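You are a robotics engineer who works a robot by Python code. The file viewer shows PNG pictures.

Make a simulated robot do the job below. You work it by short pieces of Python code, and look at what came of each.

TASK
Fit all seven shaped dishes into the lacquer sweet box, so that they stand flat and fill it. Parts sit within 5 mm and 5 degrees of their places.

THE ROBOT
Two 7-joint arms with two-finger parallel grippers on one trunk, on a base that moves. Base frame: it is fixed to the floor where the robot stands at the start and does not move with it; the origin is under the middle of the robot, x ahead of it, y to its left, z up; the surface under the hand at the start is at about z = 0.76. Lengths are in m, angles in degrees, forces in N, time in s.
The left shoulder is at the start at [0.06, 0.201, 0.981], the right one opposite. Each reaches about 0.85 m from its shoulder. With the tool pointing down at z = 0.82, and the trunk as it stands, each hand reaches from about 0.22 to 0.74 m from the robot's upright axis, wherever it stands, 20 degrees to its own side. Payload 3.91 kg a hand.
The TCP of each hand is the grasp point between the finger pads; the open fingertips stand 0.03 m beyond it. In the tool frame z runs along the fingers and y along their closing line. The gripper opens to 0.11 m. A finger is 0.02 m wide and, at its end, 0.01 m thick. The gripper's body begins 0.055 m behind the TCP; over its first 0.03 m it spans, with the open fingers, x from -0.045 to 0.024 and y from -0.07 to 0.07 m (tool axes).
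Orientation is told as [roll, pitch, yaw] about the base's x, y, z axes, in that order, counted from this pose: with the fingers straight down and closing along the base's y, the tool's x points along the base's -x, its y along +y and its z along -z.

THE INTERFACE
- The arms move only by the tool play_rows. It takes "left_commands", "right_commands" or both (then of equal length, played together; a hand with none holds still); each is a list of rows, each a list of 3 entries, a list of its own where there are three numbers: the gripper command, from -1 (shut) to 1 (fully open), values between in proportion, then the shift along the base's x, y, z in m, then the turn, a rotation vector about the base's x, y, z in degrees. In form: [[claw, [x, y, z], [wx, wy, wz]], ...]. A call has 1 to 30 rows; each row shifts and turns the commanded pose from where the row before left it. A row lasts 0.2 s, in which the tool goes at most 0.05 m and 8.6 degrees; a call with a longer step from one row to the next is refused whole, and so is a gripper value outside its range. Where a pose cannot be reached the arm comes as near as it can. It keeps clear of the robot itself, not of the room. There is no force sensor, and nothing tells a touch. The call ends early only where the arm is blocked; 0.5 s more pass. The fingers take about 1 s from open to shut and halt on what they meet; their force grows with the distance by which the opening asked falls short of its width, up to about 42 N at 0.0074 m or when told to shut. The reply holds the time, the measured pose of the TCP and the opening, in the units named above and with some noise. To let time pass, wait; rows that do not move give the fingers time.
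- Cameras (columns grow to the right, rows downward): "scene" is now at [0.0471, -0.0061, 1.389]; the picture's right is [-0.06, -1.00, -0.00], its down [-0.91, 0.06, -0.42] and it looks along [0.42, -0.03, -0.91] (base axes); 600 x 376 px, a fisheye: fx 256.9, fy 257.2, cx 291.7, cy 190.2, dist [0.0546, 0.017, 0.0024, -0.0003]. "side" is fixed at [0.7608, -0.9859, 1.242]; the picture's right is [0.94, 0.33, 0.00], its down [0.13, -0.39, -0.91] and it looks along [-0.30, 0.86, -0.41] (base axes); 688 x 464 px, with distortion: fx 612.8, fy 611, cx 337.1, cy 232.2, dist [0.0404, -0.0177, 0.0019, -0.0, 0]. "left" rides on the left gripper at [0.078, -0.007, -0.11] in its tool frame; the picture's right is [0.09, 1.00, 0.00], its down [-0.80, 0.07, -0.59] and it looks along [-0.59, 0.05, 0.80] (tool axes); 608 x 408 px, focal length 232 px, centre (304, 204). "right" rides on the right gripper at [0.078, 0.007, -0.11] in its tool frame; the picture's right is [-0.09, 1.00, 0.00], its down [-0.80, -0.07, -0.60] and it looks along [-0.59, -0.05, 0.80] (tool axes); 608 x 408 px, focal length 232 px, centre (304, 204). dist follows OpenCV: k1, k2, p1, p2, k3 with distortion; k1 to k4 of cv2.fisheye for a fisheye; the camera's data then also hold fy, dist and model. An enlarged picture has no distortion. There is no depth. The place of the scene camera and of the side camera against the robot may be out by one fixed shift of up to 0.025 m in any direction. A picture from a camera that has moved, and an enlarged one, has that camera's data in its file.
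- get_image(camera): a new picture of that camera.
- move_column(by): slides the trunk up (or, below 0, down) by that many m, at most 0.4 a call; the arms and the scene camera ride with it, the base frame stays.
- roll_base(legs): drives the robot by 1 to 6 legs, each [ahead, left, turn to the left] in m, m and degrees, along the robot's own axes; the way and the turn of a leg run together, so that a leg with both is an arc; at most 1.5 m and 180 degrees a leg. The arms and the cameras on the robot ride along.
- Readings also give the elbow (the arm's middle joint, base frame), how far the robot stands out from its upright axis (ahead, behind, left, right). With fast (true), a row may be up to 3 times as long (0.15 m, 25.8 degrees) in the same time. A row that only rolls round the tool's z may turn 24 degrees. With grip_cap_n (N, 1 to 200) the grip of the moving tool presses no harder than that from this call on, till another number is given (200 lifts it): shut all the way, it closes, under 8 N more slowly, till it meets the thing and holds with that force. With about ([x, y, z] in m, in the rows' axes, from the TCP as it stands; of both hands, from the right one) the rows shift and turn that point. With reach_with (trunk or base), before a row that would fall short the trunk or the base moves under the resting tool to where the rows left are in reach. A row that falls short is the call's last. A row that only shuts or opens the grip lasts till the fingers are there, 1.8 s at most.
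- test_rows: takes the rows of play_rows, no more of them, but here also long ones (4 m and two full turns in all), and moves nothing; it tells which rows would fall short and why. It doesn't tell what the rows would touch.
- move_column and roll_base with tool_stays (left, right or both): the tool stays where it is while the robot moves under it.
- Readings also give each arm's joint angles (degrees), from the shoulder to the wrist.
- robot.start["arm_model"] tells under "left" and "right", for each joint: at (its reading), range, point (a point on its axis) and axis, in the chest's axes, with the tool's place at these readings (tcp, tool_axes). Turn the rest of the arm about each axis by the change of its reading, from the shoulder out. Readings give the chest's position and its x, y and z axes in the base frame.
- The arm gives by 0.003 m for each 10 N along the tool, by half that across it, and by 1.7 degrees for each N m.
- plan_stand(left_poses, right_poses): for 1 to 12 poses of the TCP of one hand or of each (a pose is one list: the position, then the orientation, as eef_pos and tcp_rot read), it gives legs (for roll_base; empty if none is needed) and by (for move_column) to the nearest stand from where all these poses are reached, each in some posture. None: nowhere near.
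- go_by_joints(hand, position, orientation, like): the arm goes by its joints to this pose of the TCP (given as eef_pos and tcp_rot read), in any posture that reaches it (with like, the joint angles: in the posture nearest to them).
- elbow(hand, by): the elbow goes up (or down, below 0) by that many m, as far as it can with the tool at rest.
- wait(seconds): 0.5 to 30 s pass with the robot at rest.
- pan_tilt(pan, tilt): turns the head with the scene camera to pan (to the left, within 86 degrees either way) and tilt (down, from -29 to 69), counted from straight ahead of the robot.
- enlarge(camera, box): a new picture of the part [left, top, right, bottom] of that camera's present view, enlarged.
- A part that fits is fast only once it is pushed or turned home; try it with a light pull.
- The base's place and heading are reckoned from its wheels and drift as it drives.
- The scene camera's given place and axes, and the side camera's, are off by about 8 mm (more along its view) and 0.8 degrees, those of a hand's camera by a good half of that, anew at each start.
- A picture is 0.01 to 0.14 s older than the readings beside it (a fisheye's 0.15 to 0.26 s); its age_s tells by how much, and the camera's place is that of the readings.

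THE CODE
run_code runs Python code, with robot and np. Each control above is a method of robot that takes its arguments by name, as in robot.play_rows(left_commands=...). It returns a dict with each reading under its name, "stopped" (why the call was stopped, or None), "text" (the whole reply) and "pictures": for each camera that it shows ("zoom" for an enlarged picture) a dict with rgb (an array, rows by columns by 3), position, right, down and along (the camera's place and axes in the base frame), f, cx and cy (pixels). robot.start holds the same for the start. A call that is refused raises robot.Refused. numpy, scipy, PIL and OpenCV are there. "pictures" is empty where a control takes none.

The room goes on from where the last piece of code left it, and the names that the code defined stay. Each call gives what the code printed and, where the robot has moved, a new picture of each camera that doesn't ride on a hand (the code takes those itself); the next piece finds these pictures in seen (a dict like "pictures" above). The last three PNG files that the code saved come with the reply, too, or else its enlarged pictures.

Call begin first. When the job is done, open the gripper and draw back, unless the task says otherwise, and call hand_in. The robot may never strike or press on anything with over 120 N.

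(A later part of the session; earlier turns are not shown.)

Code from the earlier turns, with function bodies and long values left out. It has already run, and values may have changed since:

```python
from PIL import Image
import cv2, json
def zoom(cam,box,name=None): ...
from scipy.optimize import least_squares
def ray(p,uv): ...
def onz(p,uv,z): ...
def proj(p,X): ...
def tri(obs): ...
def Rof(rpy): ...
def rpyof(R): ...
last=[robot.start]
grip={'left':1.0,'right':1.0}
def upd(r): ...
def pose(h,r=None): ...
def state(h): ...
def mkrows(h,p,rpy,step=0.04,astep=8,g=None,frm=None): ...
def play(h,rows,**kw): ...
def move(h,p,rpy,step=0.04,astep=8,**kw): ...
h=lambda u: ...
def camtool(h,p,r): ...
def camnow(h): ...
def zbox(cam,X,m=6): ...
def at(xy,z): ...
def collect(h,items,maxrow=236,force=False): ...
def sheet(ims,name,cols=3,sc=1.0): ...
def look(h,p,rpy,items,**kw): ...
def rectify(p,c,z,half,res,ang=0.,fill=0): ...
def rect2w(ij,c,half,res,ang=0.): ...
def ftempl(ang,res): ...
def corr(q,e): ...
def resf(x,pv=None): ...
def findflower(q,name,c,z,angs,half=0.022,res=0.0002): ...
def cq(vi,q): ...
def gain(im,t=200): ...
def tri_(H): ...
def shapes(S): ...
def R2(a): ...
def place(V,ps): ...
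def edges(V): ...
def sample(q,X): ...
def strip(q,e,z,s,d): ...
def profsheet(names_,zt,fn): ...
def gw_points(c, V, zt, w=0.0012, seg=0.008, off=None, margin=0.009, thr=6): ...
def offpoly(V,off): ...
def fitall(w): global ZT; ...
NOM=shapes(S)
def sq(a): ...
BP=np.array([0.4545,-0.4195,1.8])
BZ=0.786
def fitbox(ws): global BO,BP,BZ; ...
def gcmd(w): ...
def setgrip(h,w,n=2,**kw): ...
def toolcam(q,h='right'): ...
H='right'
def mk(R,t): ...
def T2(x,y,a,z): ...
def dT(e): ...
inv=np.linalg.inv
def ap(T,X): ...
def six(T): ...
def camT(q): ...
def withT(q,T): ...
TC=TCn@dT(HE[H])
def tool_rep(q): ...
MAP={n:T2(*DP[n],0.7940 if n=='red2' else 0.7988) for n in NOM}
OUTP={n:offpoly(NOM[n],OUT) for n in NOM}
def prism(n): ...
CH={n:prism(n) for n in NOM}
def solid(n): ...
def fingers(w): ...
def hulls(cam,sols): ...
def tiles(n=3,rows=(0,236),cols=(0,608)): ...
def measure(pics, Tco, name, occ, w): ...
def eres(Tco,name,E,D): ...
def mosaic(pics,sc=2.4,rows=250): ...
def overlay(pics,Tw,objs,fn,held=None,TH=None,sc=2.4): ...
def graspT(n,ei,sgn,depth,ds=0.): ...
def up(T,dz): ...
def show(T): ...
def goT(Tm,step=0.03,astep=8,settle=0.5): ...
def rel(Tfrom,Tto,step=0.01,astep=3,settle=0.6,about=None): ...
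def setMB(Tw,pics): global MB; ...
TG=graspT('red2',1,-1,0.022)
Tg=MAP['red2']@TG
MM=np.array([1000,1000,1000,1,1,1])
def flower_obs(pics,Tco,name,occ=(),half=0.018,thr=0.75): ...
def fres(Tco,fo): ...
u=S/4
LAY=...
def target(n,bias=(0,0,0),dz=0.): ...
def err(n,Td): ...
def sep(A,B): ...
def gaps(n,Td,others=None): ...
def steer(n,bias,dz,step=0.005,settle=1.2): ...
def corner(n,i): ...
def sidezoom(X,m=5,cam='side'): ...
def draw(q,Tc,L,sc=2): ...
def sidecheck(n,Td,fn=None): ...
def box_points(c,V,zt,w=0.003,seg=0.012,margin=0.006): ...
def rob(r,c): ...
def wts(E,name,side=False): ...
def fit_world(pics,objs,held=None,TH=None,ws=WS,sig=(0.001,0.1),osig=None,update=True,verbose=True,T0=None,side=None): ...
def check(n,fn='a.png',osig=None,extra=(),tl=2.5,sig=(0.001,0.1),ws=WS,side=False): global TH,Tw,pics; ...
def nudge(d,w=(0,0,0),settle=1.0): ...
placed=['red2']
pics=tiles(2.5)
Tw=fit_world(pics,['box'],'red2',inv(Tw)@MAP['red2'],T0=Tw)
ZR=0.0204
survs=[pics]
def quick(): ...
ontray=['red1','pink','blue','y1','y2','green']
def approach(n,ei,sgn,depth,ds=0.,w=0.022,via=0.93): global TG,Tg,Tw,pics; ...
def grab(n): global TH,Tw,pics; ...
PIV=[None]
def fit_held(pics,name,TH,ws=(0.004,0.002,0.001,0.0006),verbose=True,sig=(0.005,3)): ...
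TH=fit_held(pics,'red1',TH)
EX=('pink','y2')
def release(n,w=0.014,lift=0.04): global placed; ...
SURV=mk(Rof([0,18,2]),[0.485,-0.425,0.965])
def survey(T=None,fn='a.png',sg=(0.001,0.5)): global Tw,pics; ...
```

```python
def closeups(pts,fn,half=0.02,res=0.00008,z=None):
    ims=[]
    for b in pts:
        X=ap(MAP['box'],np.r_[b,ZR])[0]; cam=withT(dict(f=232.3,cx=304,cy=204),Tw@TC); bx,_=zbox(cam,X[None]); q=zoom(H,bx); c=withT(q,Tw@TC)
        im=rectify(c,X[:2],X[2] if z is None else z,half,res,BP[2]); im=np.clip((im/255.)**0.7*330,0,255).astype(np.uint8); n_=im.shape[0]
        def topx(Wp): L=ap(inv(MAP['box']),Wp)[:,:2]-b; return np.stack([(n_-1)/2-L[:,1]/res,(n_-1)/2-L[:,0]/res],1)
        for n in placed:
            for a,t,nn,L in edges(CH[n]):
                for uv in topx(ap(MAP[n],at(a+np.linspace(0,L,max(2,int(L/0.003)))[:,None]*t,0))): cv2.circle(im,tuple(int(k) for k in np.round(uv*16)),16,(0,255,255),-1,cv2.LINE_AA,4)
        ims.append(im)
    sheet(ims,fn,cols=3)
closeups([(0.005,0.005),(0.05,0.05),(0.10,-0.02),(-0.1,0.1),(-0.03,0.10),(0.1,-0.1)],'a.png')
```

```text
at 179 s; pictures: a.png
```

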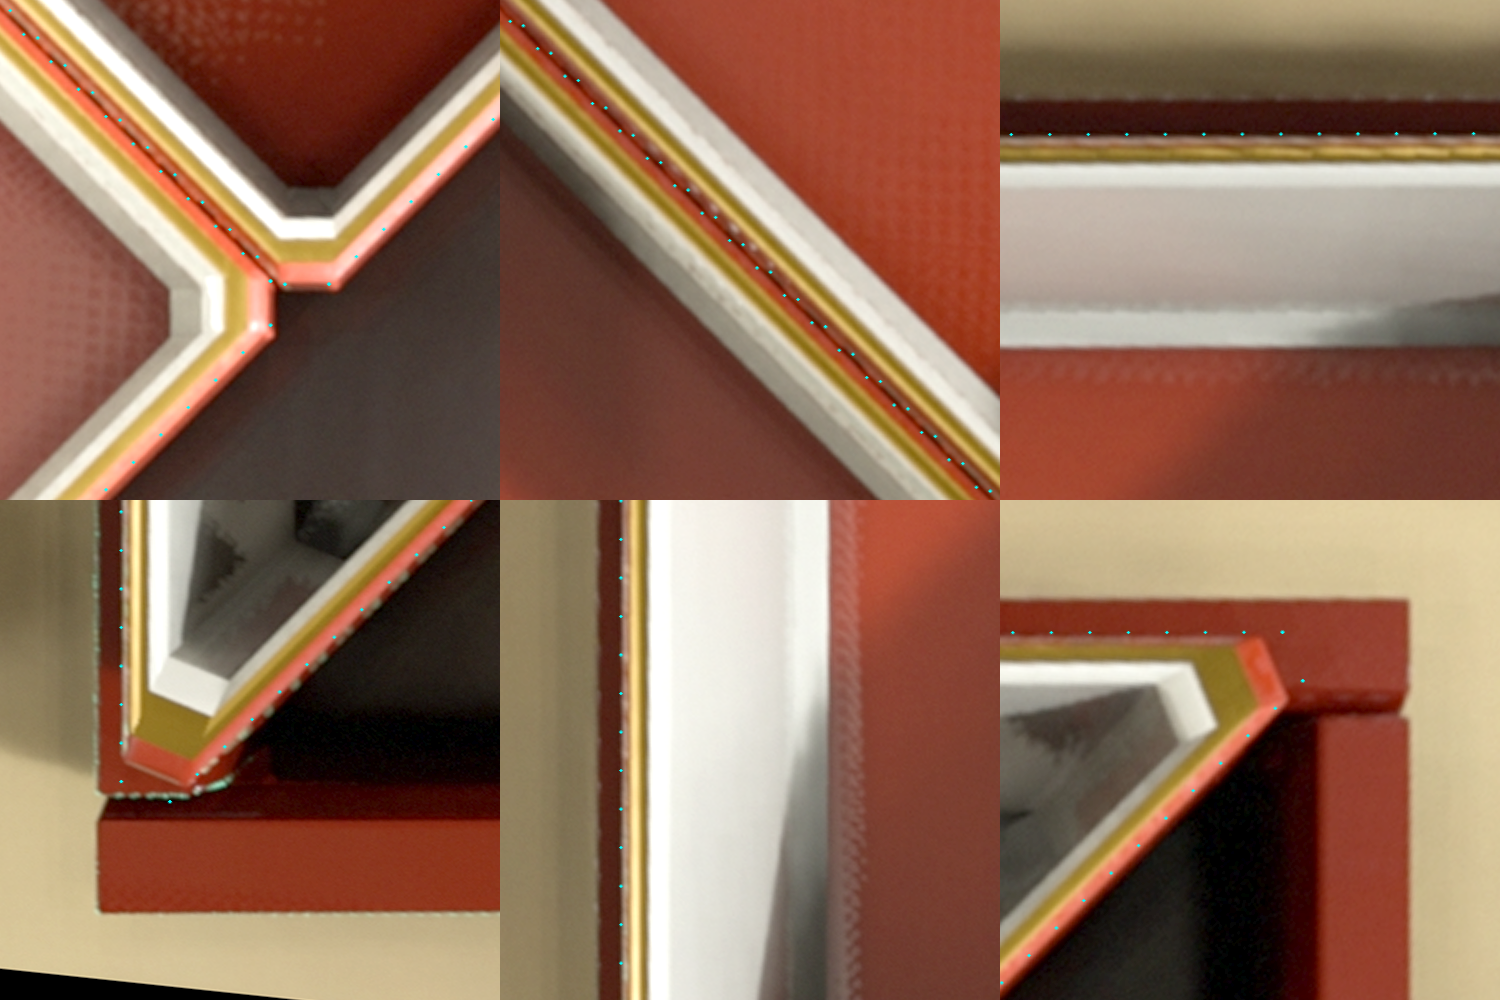

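```python
def prism(n):
    V=[]; P=OUTP[n]
    for i in range(len(P)):
        a,b,c=P[i-1],P[i],P[(i+1)%len(P)]; u_=(a-b)/np.linalg.norm(a-b); w=(c-b)/np.linalg.norm(c-b)
        k=0.0065 if u_@w>0.5 else 0.0025 if u_@w>-0.5 else 0.001
        V+=[b+u_*k,b+w*k]
    return np.array(V)
CH={n:prism(n) for n in NOM}
PIV[0]=None
goT(mk(Rof([0,0,30]),[0.44,-0.28,0.94]))
approach('y1',2,-1,0.017,w=0.020)
```

```text
right t 181.3 pos [0.4385, -0.2834, 0.9409] rot [0.0, -0.3, 29.9] w 0.1099 q [26.8, 26.9, 25.7, 104.5, -38.6, 56.1, -10.3] stopped None
grasp [ 0.3901 -0.0288  0.8118  0.      0.     95.7977]
right t 187.0 pos [0.3866, -0.0283, 0.926] rot [-0.3, 0.0, 95.5] w 0.0196 q [-0.2, 44.3, 39.2, 109.1, -51.8, 60.2, -25.2] stopped None
right t 189.8 pos [0.3914, -0.0294, 0.8462] rot [-0.3, 0.0, 95.5] w 0.0196 q [-1.7, 54.0, 30.4, 109.8, -62.1, 50.2, -19.5] stopped None
   pink e0:23/-0.09 e1:22/-0.05 
   blue e1:19/-0.10 e2:9/-0.07 
   y1 e0:2/-0.09 e1:20/-0.06 e2:24/-0.04 [-0.07 -0.14]
  tool corr [-0.33 -1.13  0.83 -0.06  0.14  0.05] sd [0.12 0.12 0.17 0.07 0.08 0.05]
   y1 moved [ 0.21  0.02 -0.02] sd [0.11 0.12 0.07]
tool vs hover [-0.04 -1.65 -3.89  0.27  0.22  0.25]
at 190 s; pictures: scene, side, a.png
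```

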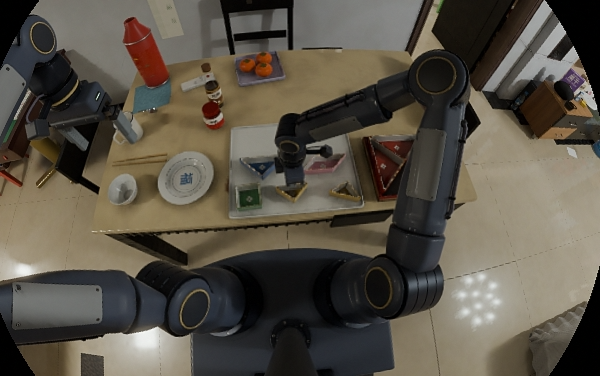

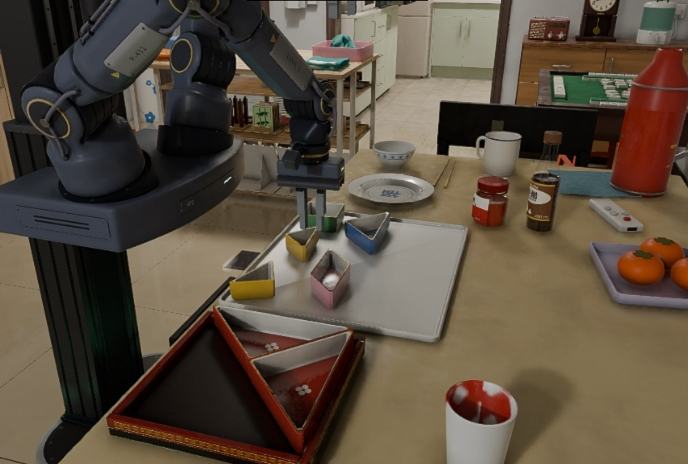

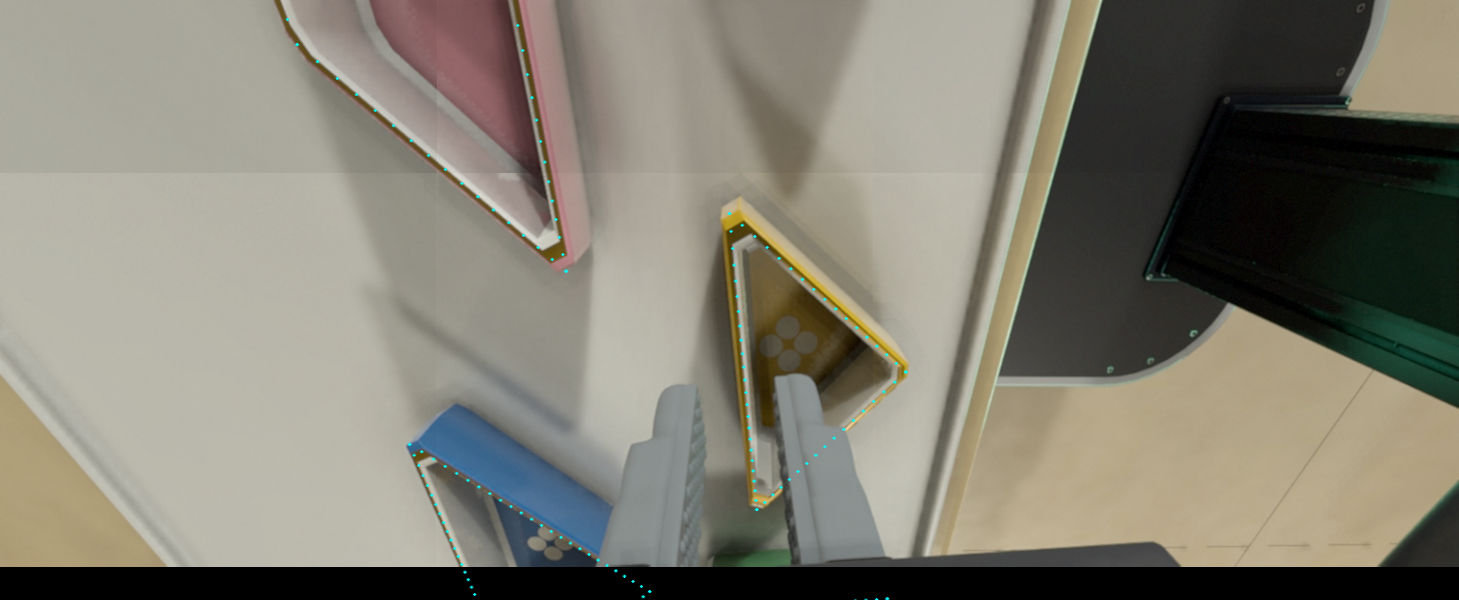

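```python
REF=[None]
def fit_held(pics,name,TH,ws=(0.004,0.002,0.001,0.0006),verbose=True,sig=(0.005,3)):
    wd=last[0][H+'_width']; T0=TH.copy(); x=np.zeros(6)
    pri=np.r_[[sig[0]]*3,[np.radians(sig[1])]*3]; pp=np.r_[TG[:2,3],-0.008]
    for w in ws:
        E,D,UV=measure(pics,inv(TH)@TC,name,[ap(inv(TH),f) for f in fingers(wd)],w)
        fo=flower_obs(pics,inv(TH)@TC,name,thr=0.82); W=wts(E,name)*0.7; cc=max(0.0002,w/2.5)
        def f(e):
            T=T0@dT(x+e); Tco=inv(T)@TC; ex=[]
            if REF[0] is not None:
                dp=(ap(T,pp)-ap(REF[0],pp))[0]; ex=[dp[0]/0.0002,dp[2]/0.0003,(T[0,2]-REF[0][0,2])/np.radians(0.15)]
            return np.r_[rob(eres(Tco,name,E,D),cc)/W,rob(fres(Tco,fo),cc*2)/0.0001,(x+e)/pri,ex]
        s=least_squares(f,np.zeros(6),x_scale=pri)
        x=x+s.x; TH=T0@dT(x)
    sd=np.sqrt(np.diag(np.linalg.inv(s.jac.T@s.jac))); r_=eres(inv(TH)@TC,name,E,D)*1000
    if verbose: print('held',name,' '.join('e%d:%d/%.2f'%(i,(E==i).sum(),np.median(r_[E==i])) for i in np.unique(E)),'flower',None if fo is None else (round(float(fo[1]),2),(fres(inv(TH)@TC,fo)*1000).round(2)),'sd',(sd*np.r_[[1000]*3,[57.3]*3]).round(2),'prior',s.fun[-3:].round(1))
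    return TH
def grab(n):
    global Tw,TH,pics
    rel(Tw,Tg,step=0.008,settle=1.2)
    pics=tiles(2.5); Tw=fit_world(pics,ontray,verbose=False,sig=(0.0015,0.1)); e=six(inv(Tg)@Tw)*MM; print('tool in grasp frame',e.round(2))
    if abs(e[2])>1.0 or abs(e[1])>1.0:
        rel(Tw,Tg,settle=1.2); pics=tiles(2.5); Tw=fit_world(pics,ontray,verbose=False,sig=(0.0015,0.1)); e=six(inv(Tg)@Tw)*MM; print('tool in grasp frame',e.round(2))
    REF[0]=inv(Tw)@MAP[n]
    setgrip(H,0.010); print('width',setgrip(H,0))
    rel(Tw,up(Tw,0.015),step=0.005,settle=1.0); state(H)
    pics=tiles(2.5); TH=fit_held(pics,n,REF[0],ws=(0.002,0.001,0.0006)); print('held vs plan',(six(TG@TH)*MM).round(2))
    ontray.remove(n); Tw=fit_world(pics,ontray,n,TH,verbose=False)
    overlay(pics,Tw,ontray,'a.png',n,TH)
grab('y1')
```

```text
rel [ -1.63  -0.21 -32.89] [0.2  0.29 0.25] None
tool in grasp frame [-0.8   0.23 -0.24 -0.3   0.12 -0.35]
width 0.0023
rel [ 0.  0. 15.] [0. 0. 0.] None
right t 197.6 pos [0.3898, -0.0284, 0.8275] rot [0.3, -0.1, 96.1] w 0.0023 q [-1.2, 56.6, 29.6, 109.5, -64.2, 49.0, -18.9] stopped None
held y1 e0:5/-0.02 e1:20/-0.00 e2:8/-0.02 flower None sd [0.06 0.08 0.18 0.14 0.39 0.1 ] prior [-1.5  0.3 -0.8]
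held vs plan [ 0.05 -0.34 -0.56  0.01 -0.84 -0.4 ]
at 198 s; pictures: scene, side, a.png
```

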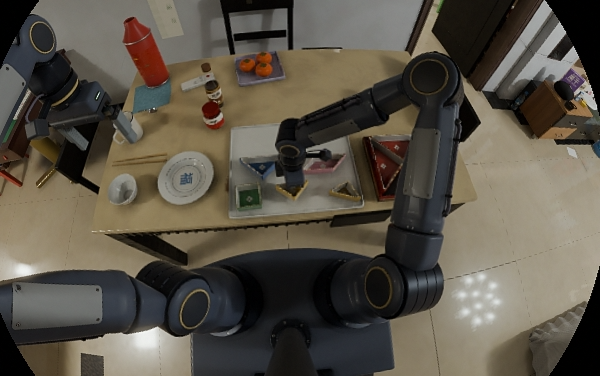

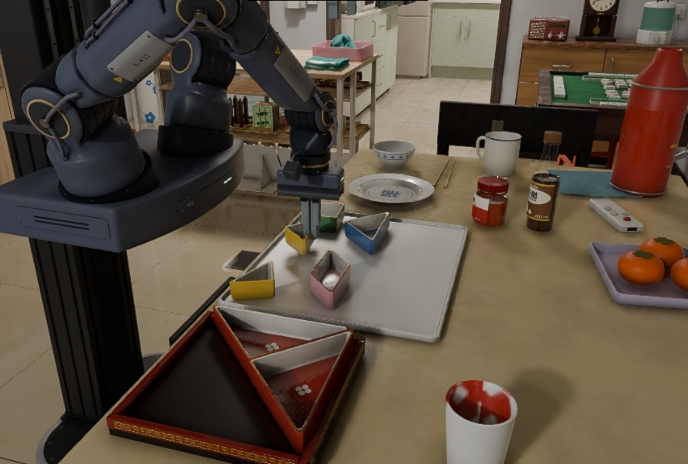

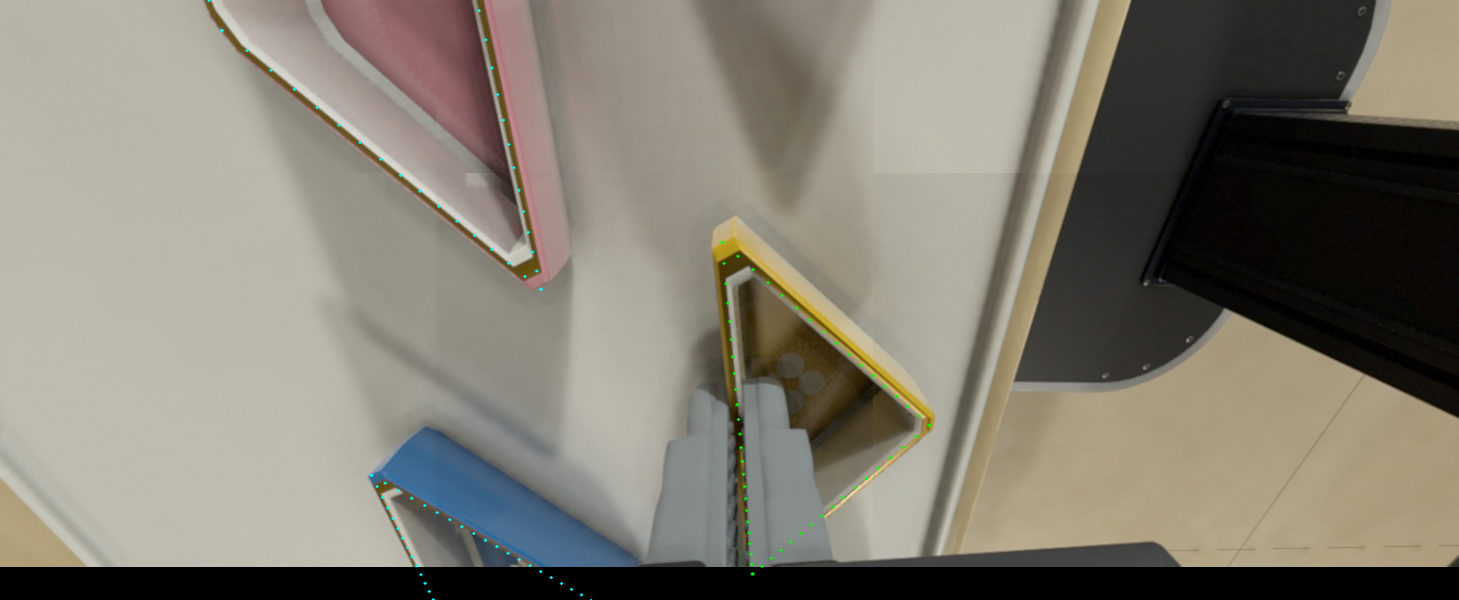

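```python
rel(Tw,up(Tw,0.055),step=0.012)
goT(T2(0.44,-0.28,-40,0.88)@inv(TH),step=0.025,astep=6)
goT(target('y1',(-2,1,0),0.05)@inv(TH),step=0.02,astep=5,settle=1.2)
check('y1',sig=(0.0015,0.1))
```

```text
rel [ 0.  0. 55.] [0. 0. 0.] None
right t 203.2 pos [0.4495, -0.2911, 0.8927] rot [0.8, -0.2, 50.2] w 0.0023 q [30.7, 34.9, 27.4, 102.9, -45.3, 52.8, -27.6] stopped None
right t 207.6 pos [0.5132, -0.5239, 0.8713] rot [0.9, 0.3, 2.2] w 0.0023 q [42.3, 48.7, 18.2, 61.4, -33.5, 64.8, -20.7] stopped None
held y1 e0:5/0.01 e1:20/-0.01 e2:7/-0.02 flower None sd [0.06 0.08 0.18 0.14 0.38 0.1 ] prior [-1.3 -0.  -0.6]
   box e2:19/0.10 e6:7/-0.02 
   red2 e0:45/-0.13 e1:36/-0.01 e2:38/-0.04 [0.07 0.01]
   red1 e0:5/-0.08 e1:44/-0.15 e2:22/-0.01 
  tool corr [ 0.66  0.14 -0.06 -0.06 -0.15  0.  ] sd [0.14 0.06 0.14 0.04 0.05 0.04]
 >> dish error (mm,deg) [-0.35  1.52 51.43 -0.25 -0.01  0.39] gaps {'right': 1.67, 'red2': 0.55} | in hand [-0.25 -0.45 -0.55  0.04 -1.09 -0.22]
at 208 s; pictures: scene, side, a.png
```

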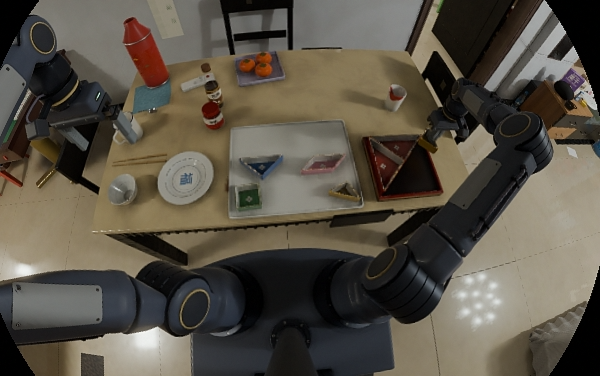

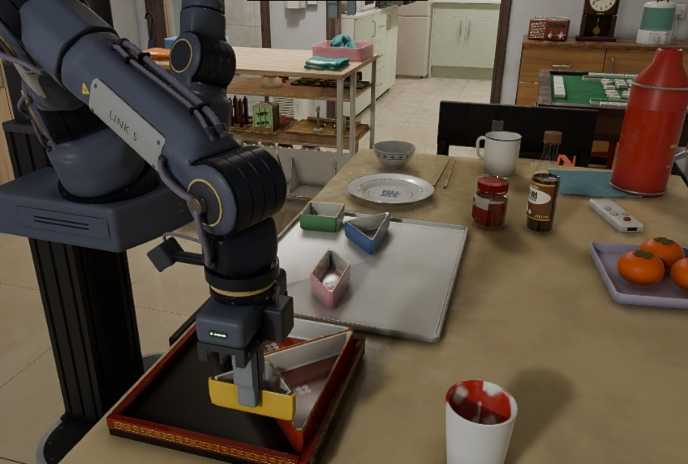

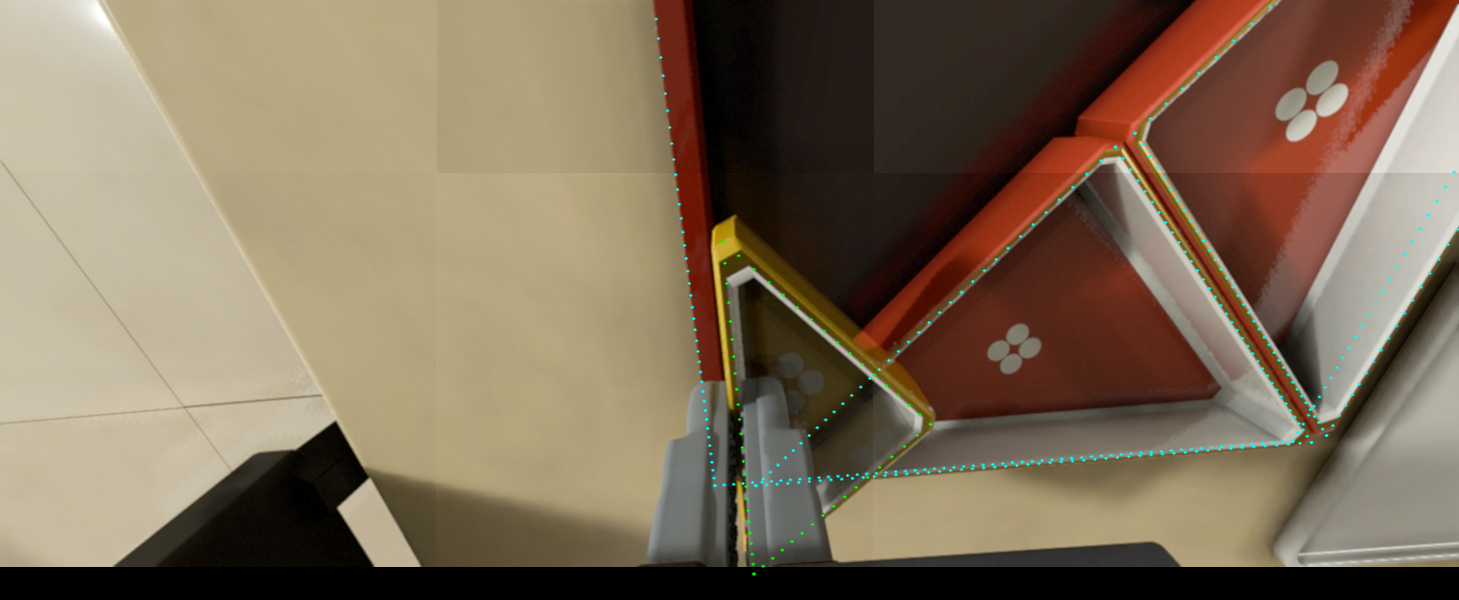

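```python
import io,contextlib
def qcheck(n,fn=None,**kw):
    b=io.StringIO()
    with contextlib.redirect_stdout(b): check(n,fn,sig=(0.0015,0.1),**kw)
    L=b.getvalue().strip().split('\n'); print('\n'.join(l for l in L if '>>' in l or 'moved' in l or 'tool corr' in l))
steer('y1',(-2.5,0.6,0),0.036); qcheck('y1')
steer('y1',(-2,0.5,0),0.016); qcheck('y1')
steer('y1',(-0.7,0.2,0),0.007); qcheck('y1')
steer('y1',(0.6,-0.1,0),0.0015); check('y1',sig=(0.0015,0.1))
```

```text
rel [ -2.23  -1.05 -15.51] [ 0.25  0.01 -0.39] None
  tool corr [ 0.39  1.02  1.27 -0.01 -0.18  0.05] sd [0.13 0.06 0.12 0.03 0.05 0.03]
 >> dish error (mm,deg) [-3.38  0.9  34.86 -0.41  0.04 -0.12] gaps {'right': 1.18, 'red2': 3.26} | in hand [-0.27 -0.43 -0.58  0.04 -1.25 -0.22]
rel [  1.42  -0.45 -18.98] [ 0.41 -0.03  0.12] None
  tool corr [-0.23  0.8   0.09  0.04 -0.18  0.08] sd [0.12 0.06 0.14 0.05 0.06 0.03]
 >> dish error (mm,deg) [-1.45  0.76 15.76  0.11  0.04 -0.14] gaps {'right': 1.27, 'red2': 1.96} | in hand [-0.3  -0.44 -0.61  0.03 -1.29 -0.21]
rel [ 0.8  -0.51 -8.73] [-0.11 -0.04  0.14] None
  tool corr [ 0.92  1.58 -0.18 -0.05 -0.21  0.02] sd [0.13 0.06 0.15 0.06 0.06 0.04]
 >> dish error (mm,deg) [-0.75 -0.35  6.97  0.09  0.05 -0.13] gaps {'right': 0.16, 'red2': 2.27} | in hand [-0.31 -0.46 -0.64  0.03 -1.32 -0.2 ]
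rel [ 1.37  0.32 -5.44] [-0.09 -0.05  0.13] None
held y1 e0:5/0.01 e1:20/-0.02 e2:8/-0.01 flower None sd [0.06 0.08 0.18 0.14 0.38 0.1 ] prior [-1.3  0.  -0.6]
   box e2:16/0.03 e6:13/-0.15 
   red2 e0:39/-0.18 e1:27/0.02 e2:4/-0.03 [0.09 0.13]
   red1 e0:3/-0.05 e1:36/-0.15 
  tool corr [ 0.19  0.52 -0.02 -0.03 -0.16 -0.02] sd [0.13 0.06 0.15 0.06 0.06 0.04]
 >> dish error (mm,deg) [ 0.41  0.27  2.16 -0.07 -0.43  0.37] gaps {'right': 0.55, 'red2': 0.78} | in hand [-0.34 -0.46 -0.65  0.04 -1.42 -0.19]
at 217 s; pictures: scene, side, a.png
```

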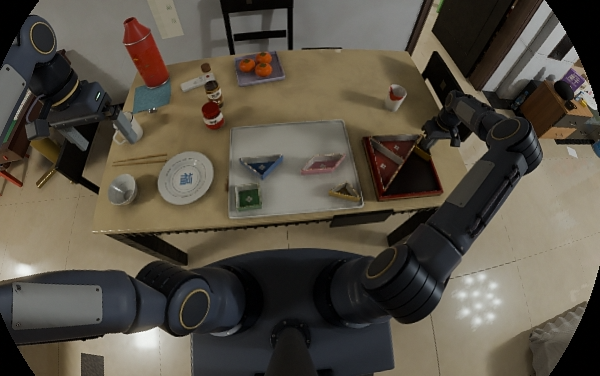

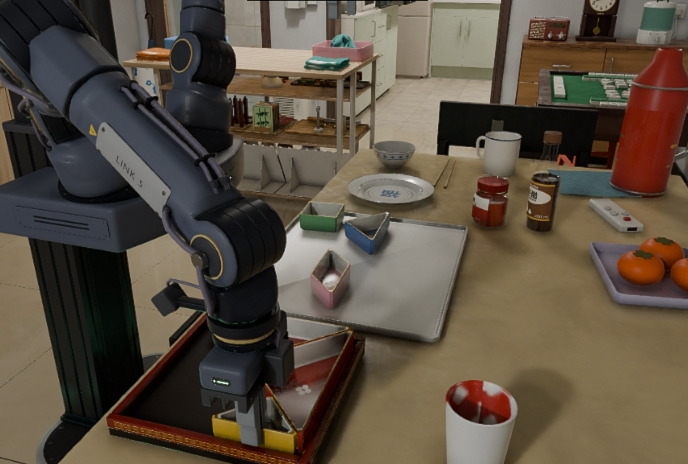

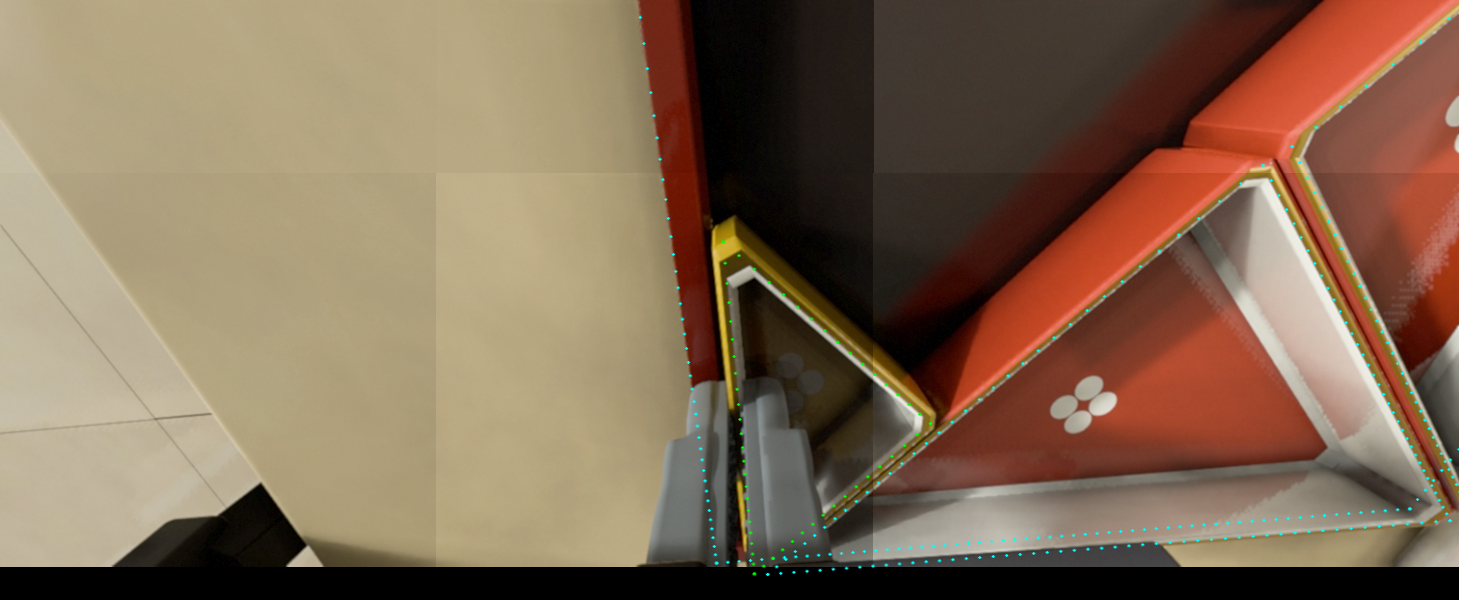

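```python
steer('y1',(0.7,0.0,0.2),-0.0005); qcheck('y1')
release('y1'); survey()
```

```text
rel [ 0.36 -0.28 -2.68] [ 0.06  0.44 -0.17] None
  tool corr [-0.06  0.64  0.48 -0.03 -0.19  0.  ] sd [0.13 0.06 0.15 0.06 0.05 0.04]
 >> dish error (mm,deg) [ 0.9  -0.02 -0.13  0.05 -0.01 -0.14] gaps {'right': 0.49, 'red2': 0.86} | in hand [-0.35 -0.46 -0.66  0.04 -1.41 -0.21]
open 0.0145
right t 223.7 pos [0.4841, -0.4265, 0.9642] rot [0.1, 18.3, 2.0] w 0.0145 q [28.9, 41.7, 17.2, 65.4, -35.1, 89.1, -8.1] stopped None
   box e0:1/-0.10 e1:40/-0.00 e2:19/-0.02 e5:38/-0.06 e6:18/0.34 
   red2 e0:35/0.00 e1:47/0.00 
   red1 e0:46/0.02 e1:31/0.00 e2:29/0.02 
   y1 e0:14/0.05 e1:13/0.05 e2:9/0.13 [-0.07 -0.01]
  tool corr [-1.65  0.14  0.69 -0.1   0.22 -0.  ] sd [0.28 0.3  0.15 0.07 0.07 0.05]
   red2 moved [ 0.07 -0.17 -0.02] sd [0.11 0.18 0.07]
   red1 moved [-0.13 -0.11 -0.05] sd [0.13 0.12 0.06]
   y1 moved [-0.16 -0.6   0.02] sd [0.14 0.17 0.1 ]
red2 [-0.5   0.4   0.08] {'far': 0.97, 'red1': 0.37, 'y1': 1.11}
red1 [ 0.84  0.4  -0.03] {'left': 0.17, 'red2': 0.37}
y1 [ 0.31  0.14 -0.12] {'right': 0.67, 'red2': 1.11}
at 227 s; pictures: scene, side, a.png
```

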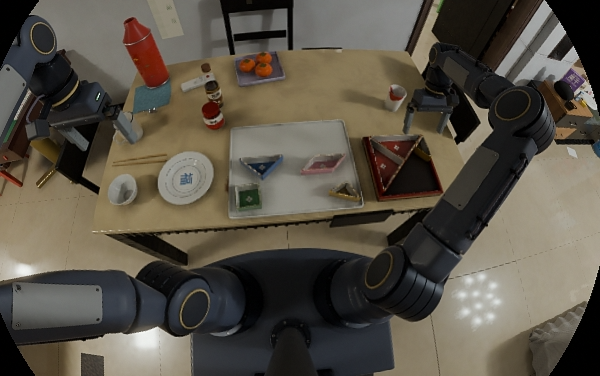

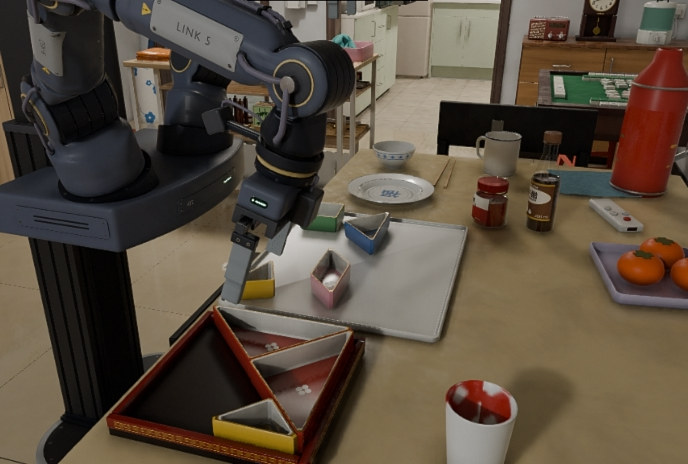

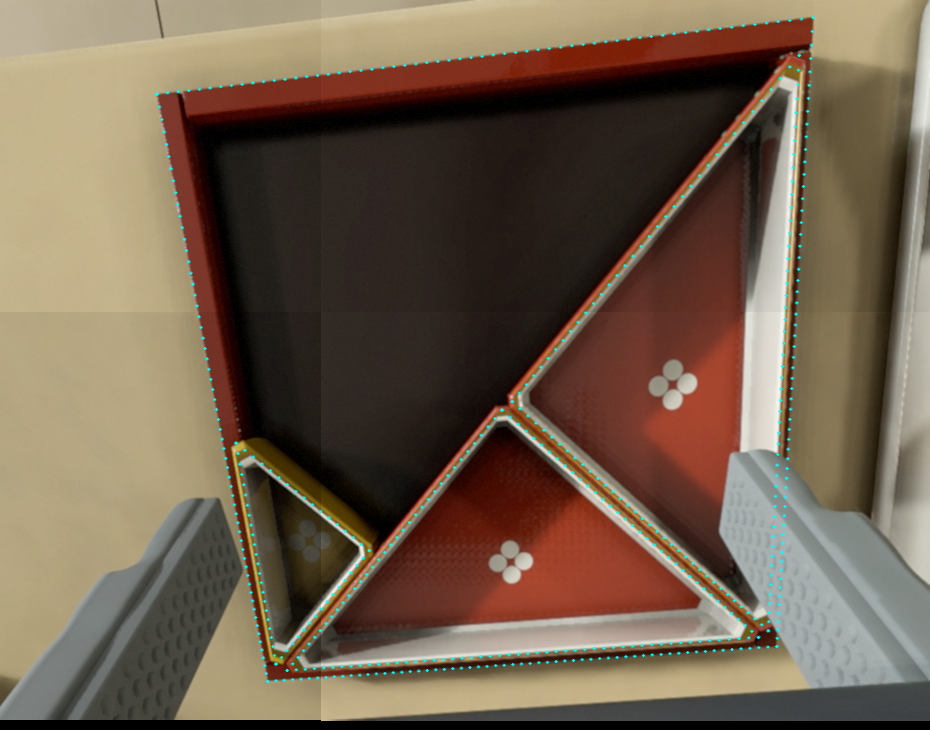

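```python
LAY['green']=(0,-u,-45); REF[0]=None
goT(mk(Rof([0,0,5]),[0.44,-0.25,0.94]))
approach('green',2,-1,0.021,w=0.022)
```

```text
right t 228.9 pos [0.4386, -0.2503, 0.9391] rot [-0.1, 0.3, 5.0] w 0.1098 q [19.5, 27.7, 22.0, 105.5, -37.7, 55.3, 18.9] stopped None
grasp [0.3667 0.068  0.8078 0.     0.     5.8227]
right t 234.8 pos [0.3652, 0.0693, 0.9311] rot [-0.1, -0.2, 5.7] w 0.0222 q [-23.8, 48.6, 25.3, 100.6, -41.0, 56.8, 67.8] stopped None
right t 237.8 pos [0.3666, 0.0649, 0.8395] rot [-0.1, 0.0, 6.1] w 0.0222 q [-24.7, 58.5, 17.9, 102.3, -48.1, 44.5, 71.8] stopped None
   green e0:31/0.01 e1:32/-0.00 e2:16/-0.00 e3:6/0.00 [-0.02 -0.13]
  tool corr [-0.2   1.09 -0.87 -0.05 -0.02  0.01] sd [0.3  0.3  0.16 0.09 0.08 0.08]
   green moved [-0.02 -0.1   0.01] sd [0.29 0.29 0.08]
tool vs hover [-0.52 -2.7   1.01  0.16 -0.1  -0.37]
at 238 s; pictures: scene, side, a.png
```

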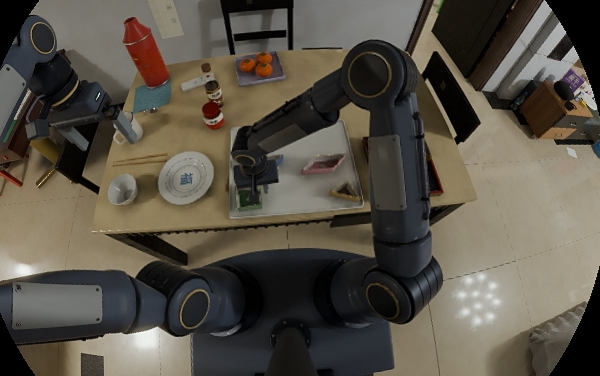

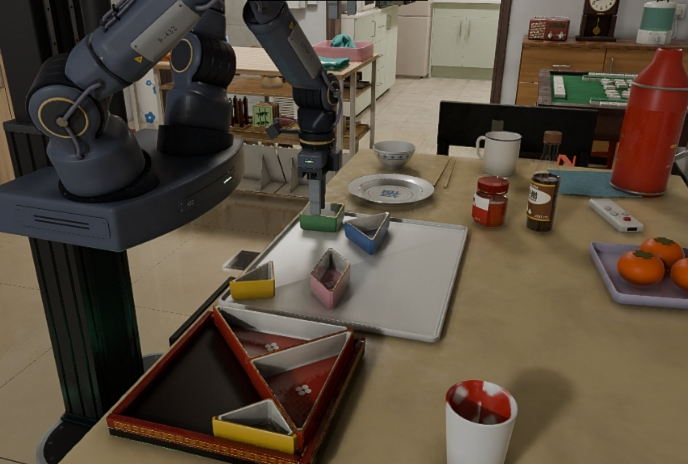

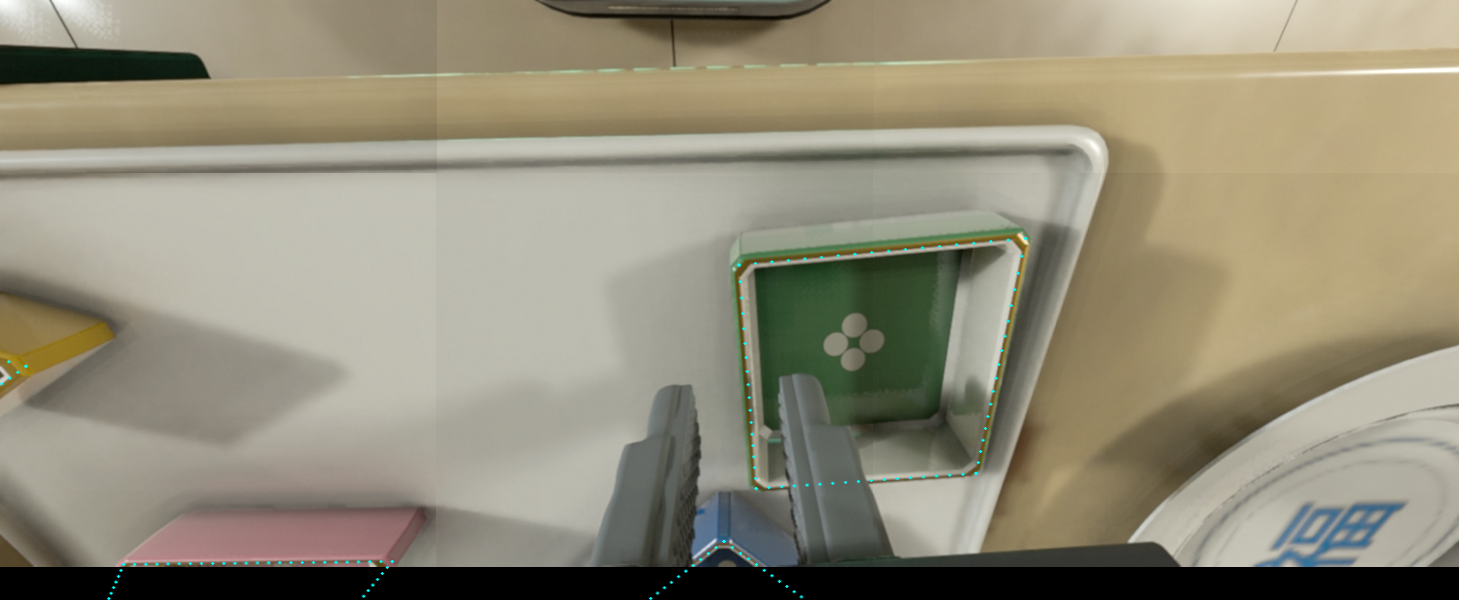

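```python
grab('green')
```

```text
rel [ -0.79   2.63 -31.99] [ 0.15  0.11 -0.37] None
tool in grasp frame [ 0.16  1.06 -0.61 -0.08  0.    0.13]
rel [ 0.26 -1.04 -0.61] [-0.08 -0.01  0.13] None
tool in grasp frame [-0.38 -0.22  1.07 -0.09  0.08  0.14]
width 0.0032
rel [ 0.  0. 15.] [0. 0. 0.] None
right t 247.3 pos [0.3657, 0.0672, 0.8226] rot [0.0, 0.2, 5.7] w 0.0032 q [-24.5, 61.2, 17.3, 101.8, -49.9, 42.9, 73.6] stopped None
held green e0:16/0.01 e1:32/0.01 e2:2/0.00 flower (0.91, array([-0.03, -0.  ])) sd [0.05 0.05 0.13 0.16 0.1  0.08] prior [3.  1.3 0.1]
held vs plan [-0.92  1.04 -1.44 -3.27 -0.1  -0.07]
at 247 s; pictures: scene, side, a.png
```

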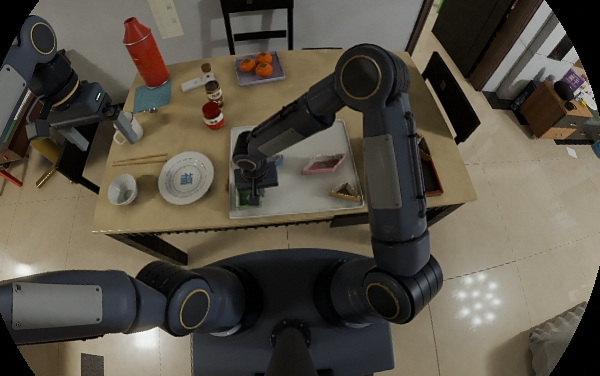

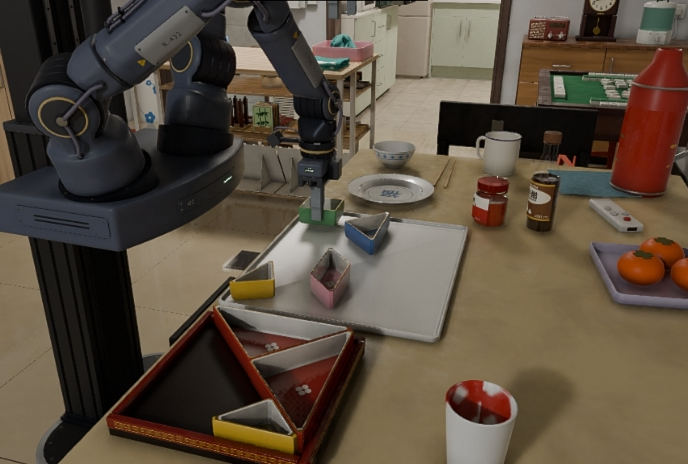

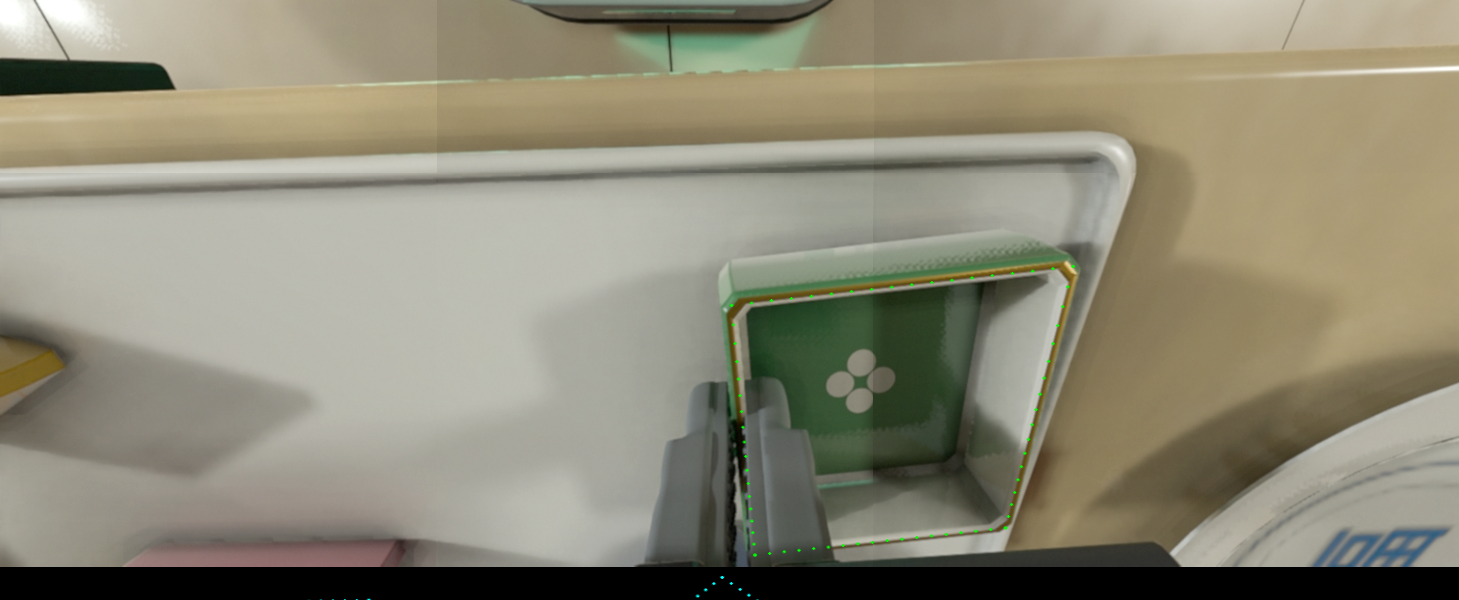

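```python
def rebase(n):
    global TH
    for _ in range(4):
        R_=REF[0].copy(); pp=np.r_[TG[:2,3],-0.008]; R_[:3,3]+=(ap(TH,pp)-ap(R_,pp))[0]*[0.8,0,0.5]; REF[0]=R_
        TH=fit_held(pics,n,TH,ws=(0.0006,),verbose=False)
    print('rebased',(six(TG@TH)*MM).round(2))
rebase('green')
def dg(a,b,t=0): return ((a+b)/np.sqrt(2),(a-b)/np.sqrt(2),t)   # a along (1,1), b along (1,-1)
rel(Tw,up(Tw,0.06),step=0.012)
goT(T2(0.44,-0.22,-20,0.88)@inv(TH),step=0.025,astep=6)
goT(target('green',dg(-2,-2),0.05)@inv(TH),step=0.02,astep=5,settle=1.2)
check('green',sig=(0.0015,0.1))
```

```text
rebased [-0.94  1.01 -1.42 -3.23 -0.1  -0.13]
rel [ 0.  0. 60.] [0. 0. 0.] None
right t 253.7 pos [0.4261, -0.2545, 0.8899] rot [3.2, 0.0, -20.0] w 0.0032 q [20.1, 30.6, 16.0, 110.2, -37.6, 43.4, 41.8] stopped None
right t 258.1 pos [0.4259, -0.5058, 0.8638] rot [3.4, 0.1, -43.1] w 0.0032 q [47.0, 35.9, 12.1, 85.7, -25.9, 48.9, 20.1] stopped None
held green e0:16/-0.00 e1:32/-0.03 e2:2/-0.01 flower (0.94, array([-0.1 ,  0.03])) sd [0.05 0.06 0.12 0.16 0.1  0.08] prior [-0.8  1.   0.1]
   box e1:18/-0.02 e2:27/0.05 e5:19/-0.29 e6:25/0.38 
   red2 e0:37/-0.15 e2:39/-0.00 
   red1 e0:6/-0.01 e1:26/-0.19 
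  tool corr [-0.32 -0.3   0.29 -0.04 -0.07  0.06] sd [0.11 0.08 0.08 0.04 0.06 0.03]
 >> dish error (mm,deg) [-4.42 -4.06 48.25  0.17 -0.29  0.04] gaps {'right': -1.36, 'y1': 1.71} | in hand [-0.78  1.05 -1.66 -3.19 -0.1  -0.14]
at 258 s; pictures: scene, side, a.png
```

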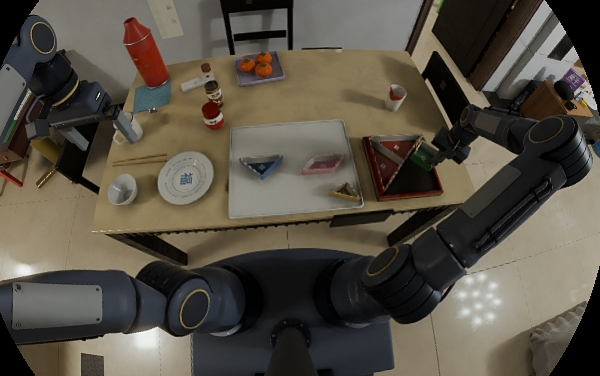

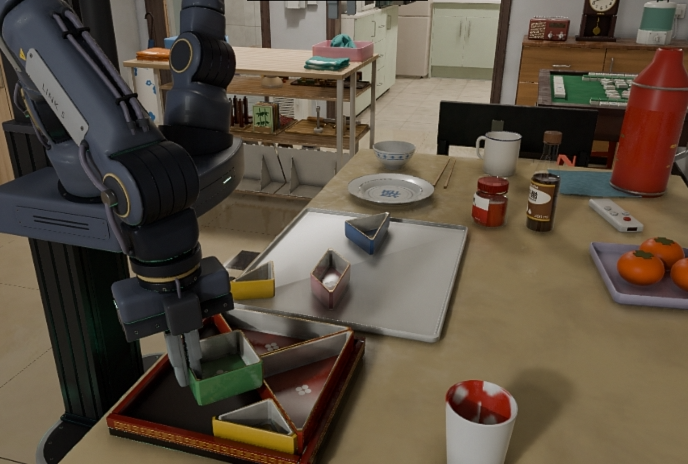

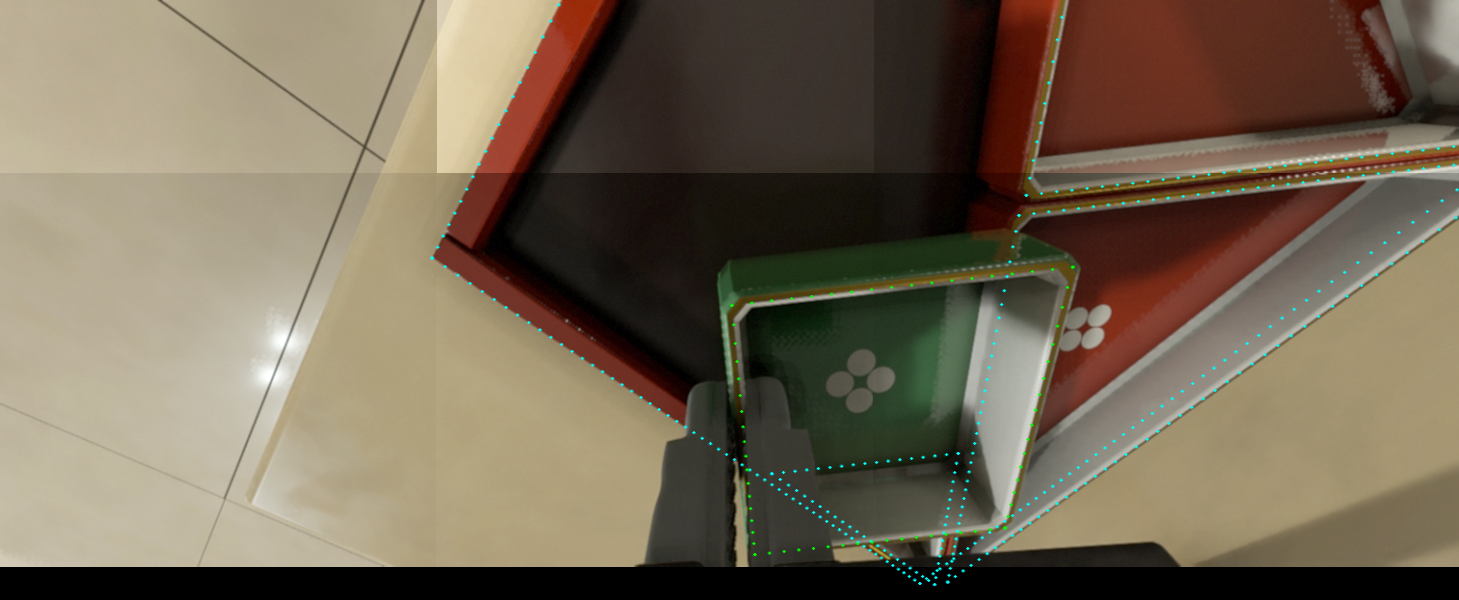

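```python
steer('green',dg(-1.5,-1.5),0.037); qcheck('green')
steer('green',dg(-1.2,-1.2),0.017); qcheck('green')
steer('green',dg(-0.2,-0.2),0.007); qcheck('green')
steer('green',dg(0.6,0.5),0.002); check('green',sig=(0.0015,0.1))
```

```text
rel [  2.2    4.17 -11.03] [-0.18  0.29 -0.04] None
  tool corr [-0.62  0.46 -0.17 -0.09 -0.07  0.04] sd [0.1  0.07 0.08 0.03 0.06 0.03]
 >> dish error (mm,deg) [-0.89  1.25 36.99 -0.11 -0.    0.07] gaps {'right': 3.89, 'red2': 1.15, 'red1': 4.8, 'y1': 2.96} | in hand [-0.79  1.04 -1.65 -3.2  -0.1  -0.13]
rel [ -0.8   -1.26 -20.05] [ 0.11  0.01 -0.07] None
  tool corr [-0.12 -0.75 -0.08 -0.02  0.01  0.11] sd [0.08 0.07 0.08 0.04 0.07 0.03]
 >> dish error (mm,deg) [-0.91  0.38 17.69 -0.12 -0.04  0.04] gaps {'right': 3.01, 'red2': 1.77, 'red1': 5.68, 'y1': 2.35} | in hand [-0.78  1.04 -1.64 -3.18 -0.11 -0.14]
rel [  0.62  -0.36 -10.73] [ 0.12  0.04 -0.04] None
  tool corr [ 1.53  0.15  1.54 -0.07  0.05  0.11] sd [0.07 0.07 0.07 0.04 0.07 0.03]
 >> dish error (mm,deg) [-1.16 -0.62  6.28 -0.13 -0.04  0.05] gaps {'right': 2.01, 'red2': 2.66, 'y1': 1.82} | in hand [-0.78  1.04 -1.64 -3.18 -0.11 -0.13]
rel [ 1.9   0.75 -4.32] [ 0.13  0.04 -0.05] None
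held green e0:16/0.00 e1:32/-0.02 e2:2/-0.01 flower (0.91, array([-0.09,  0.04])) sd [0.05 0.06 0.12 0.16 0.1  0.08] prior [-0.8  1.   0.1]
   box e1:11/-0.02 e2:17/0.06 e5:12/-0.22 e6:17/0.41 
   red2 e0:26/-0.20 e2:8/-0.01 [-0.04 -0.02]
   red1 e0:5/-0.02 e1:24/-0.20 
  tool corr [ 0.7  -0.05 -0.54 -0.12 -0.05  0.02] sd [0.07 0.07 0.07 0.04 0.07 0.03]
 >> dish error (mm,deg) [0.83 0.55 2.09 0.43 0.06 0.07] gaps {'right': 3.25, 'red2': 0.28, 'red1': 5.25, 'y1': 1.29} | in hand [-0.78  1.04 -1.65 -3.17 -0.1  -0.13]
at 267 s; pictures: scene, side, a.png
```

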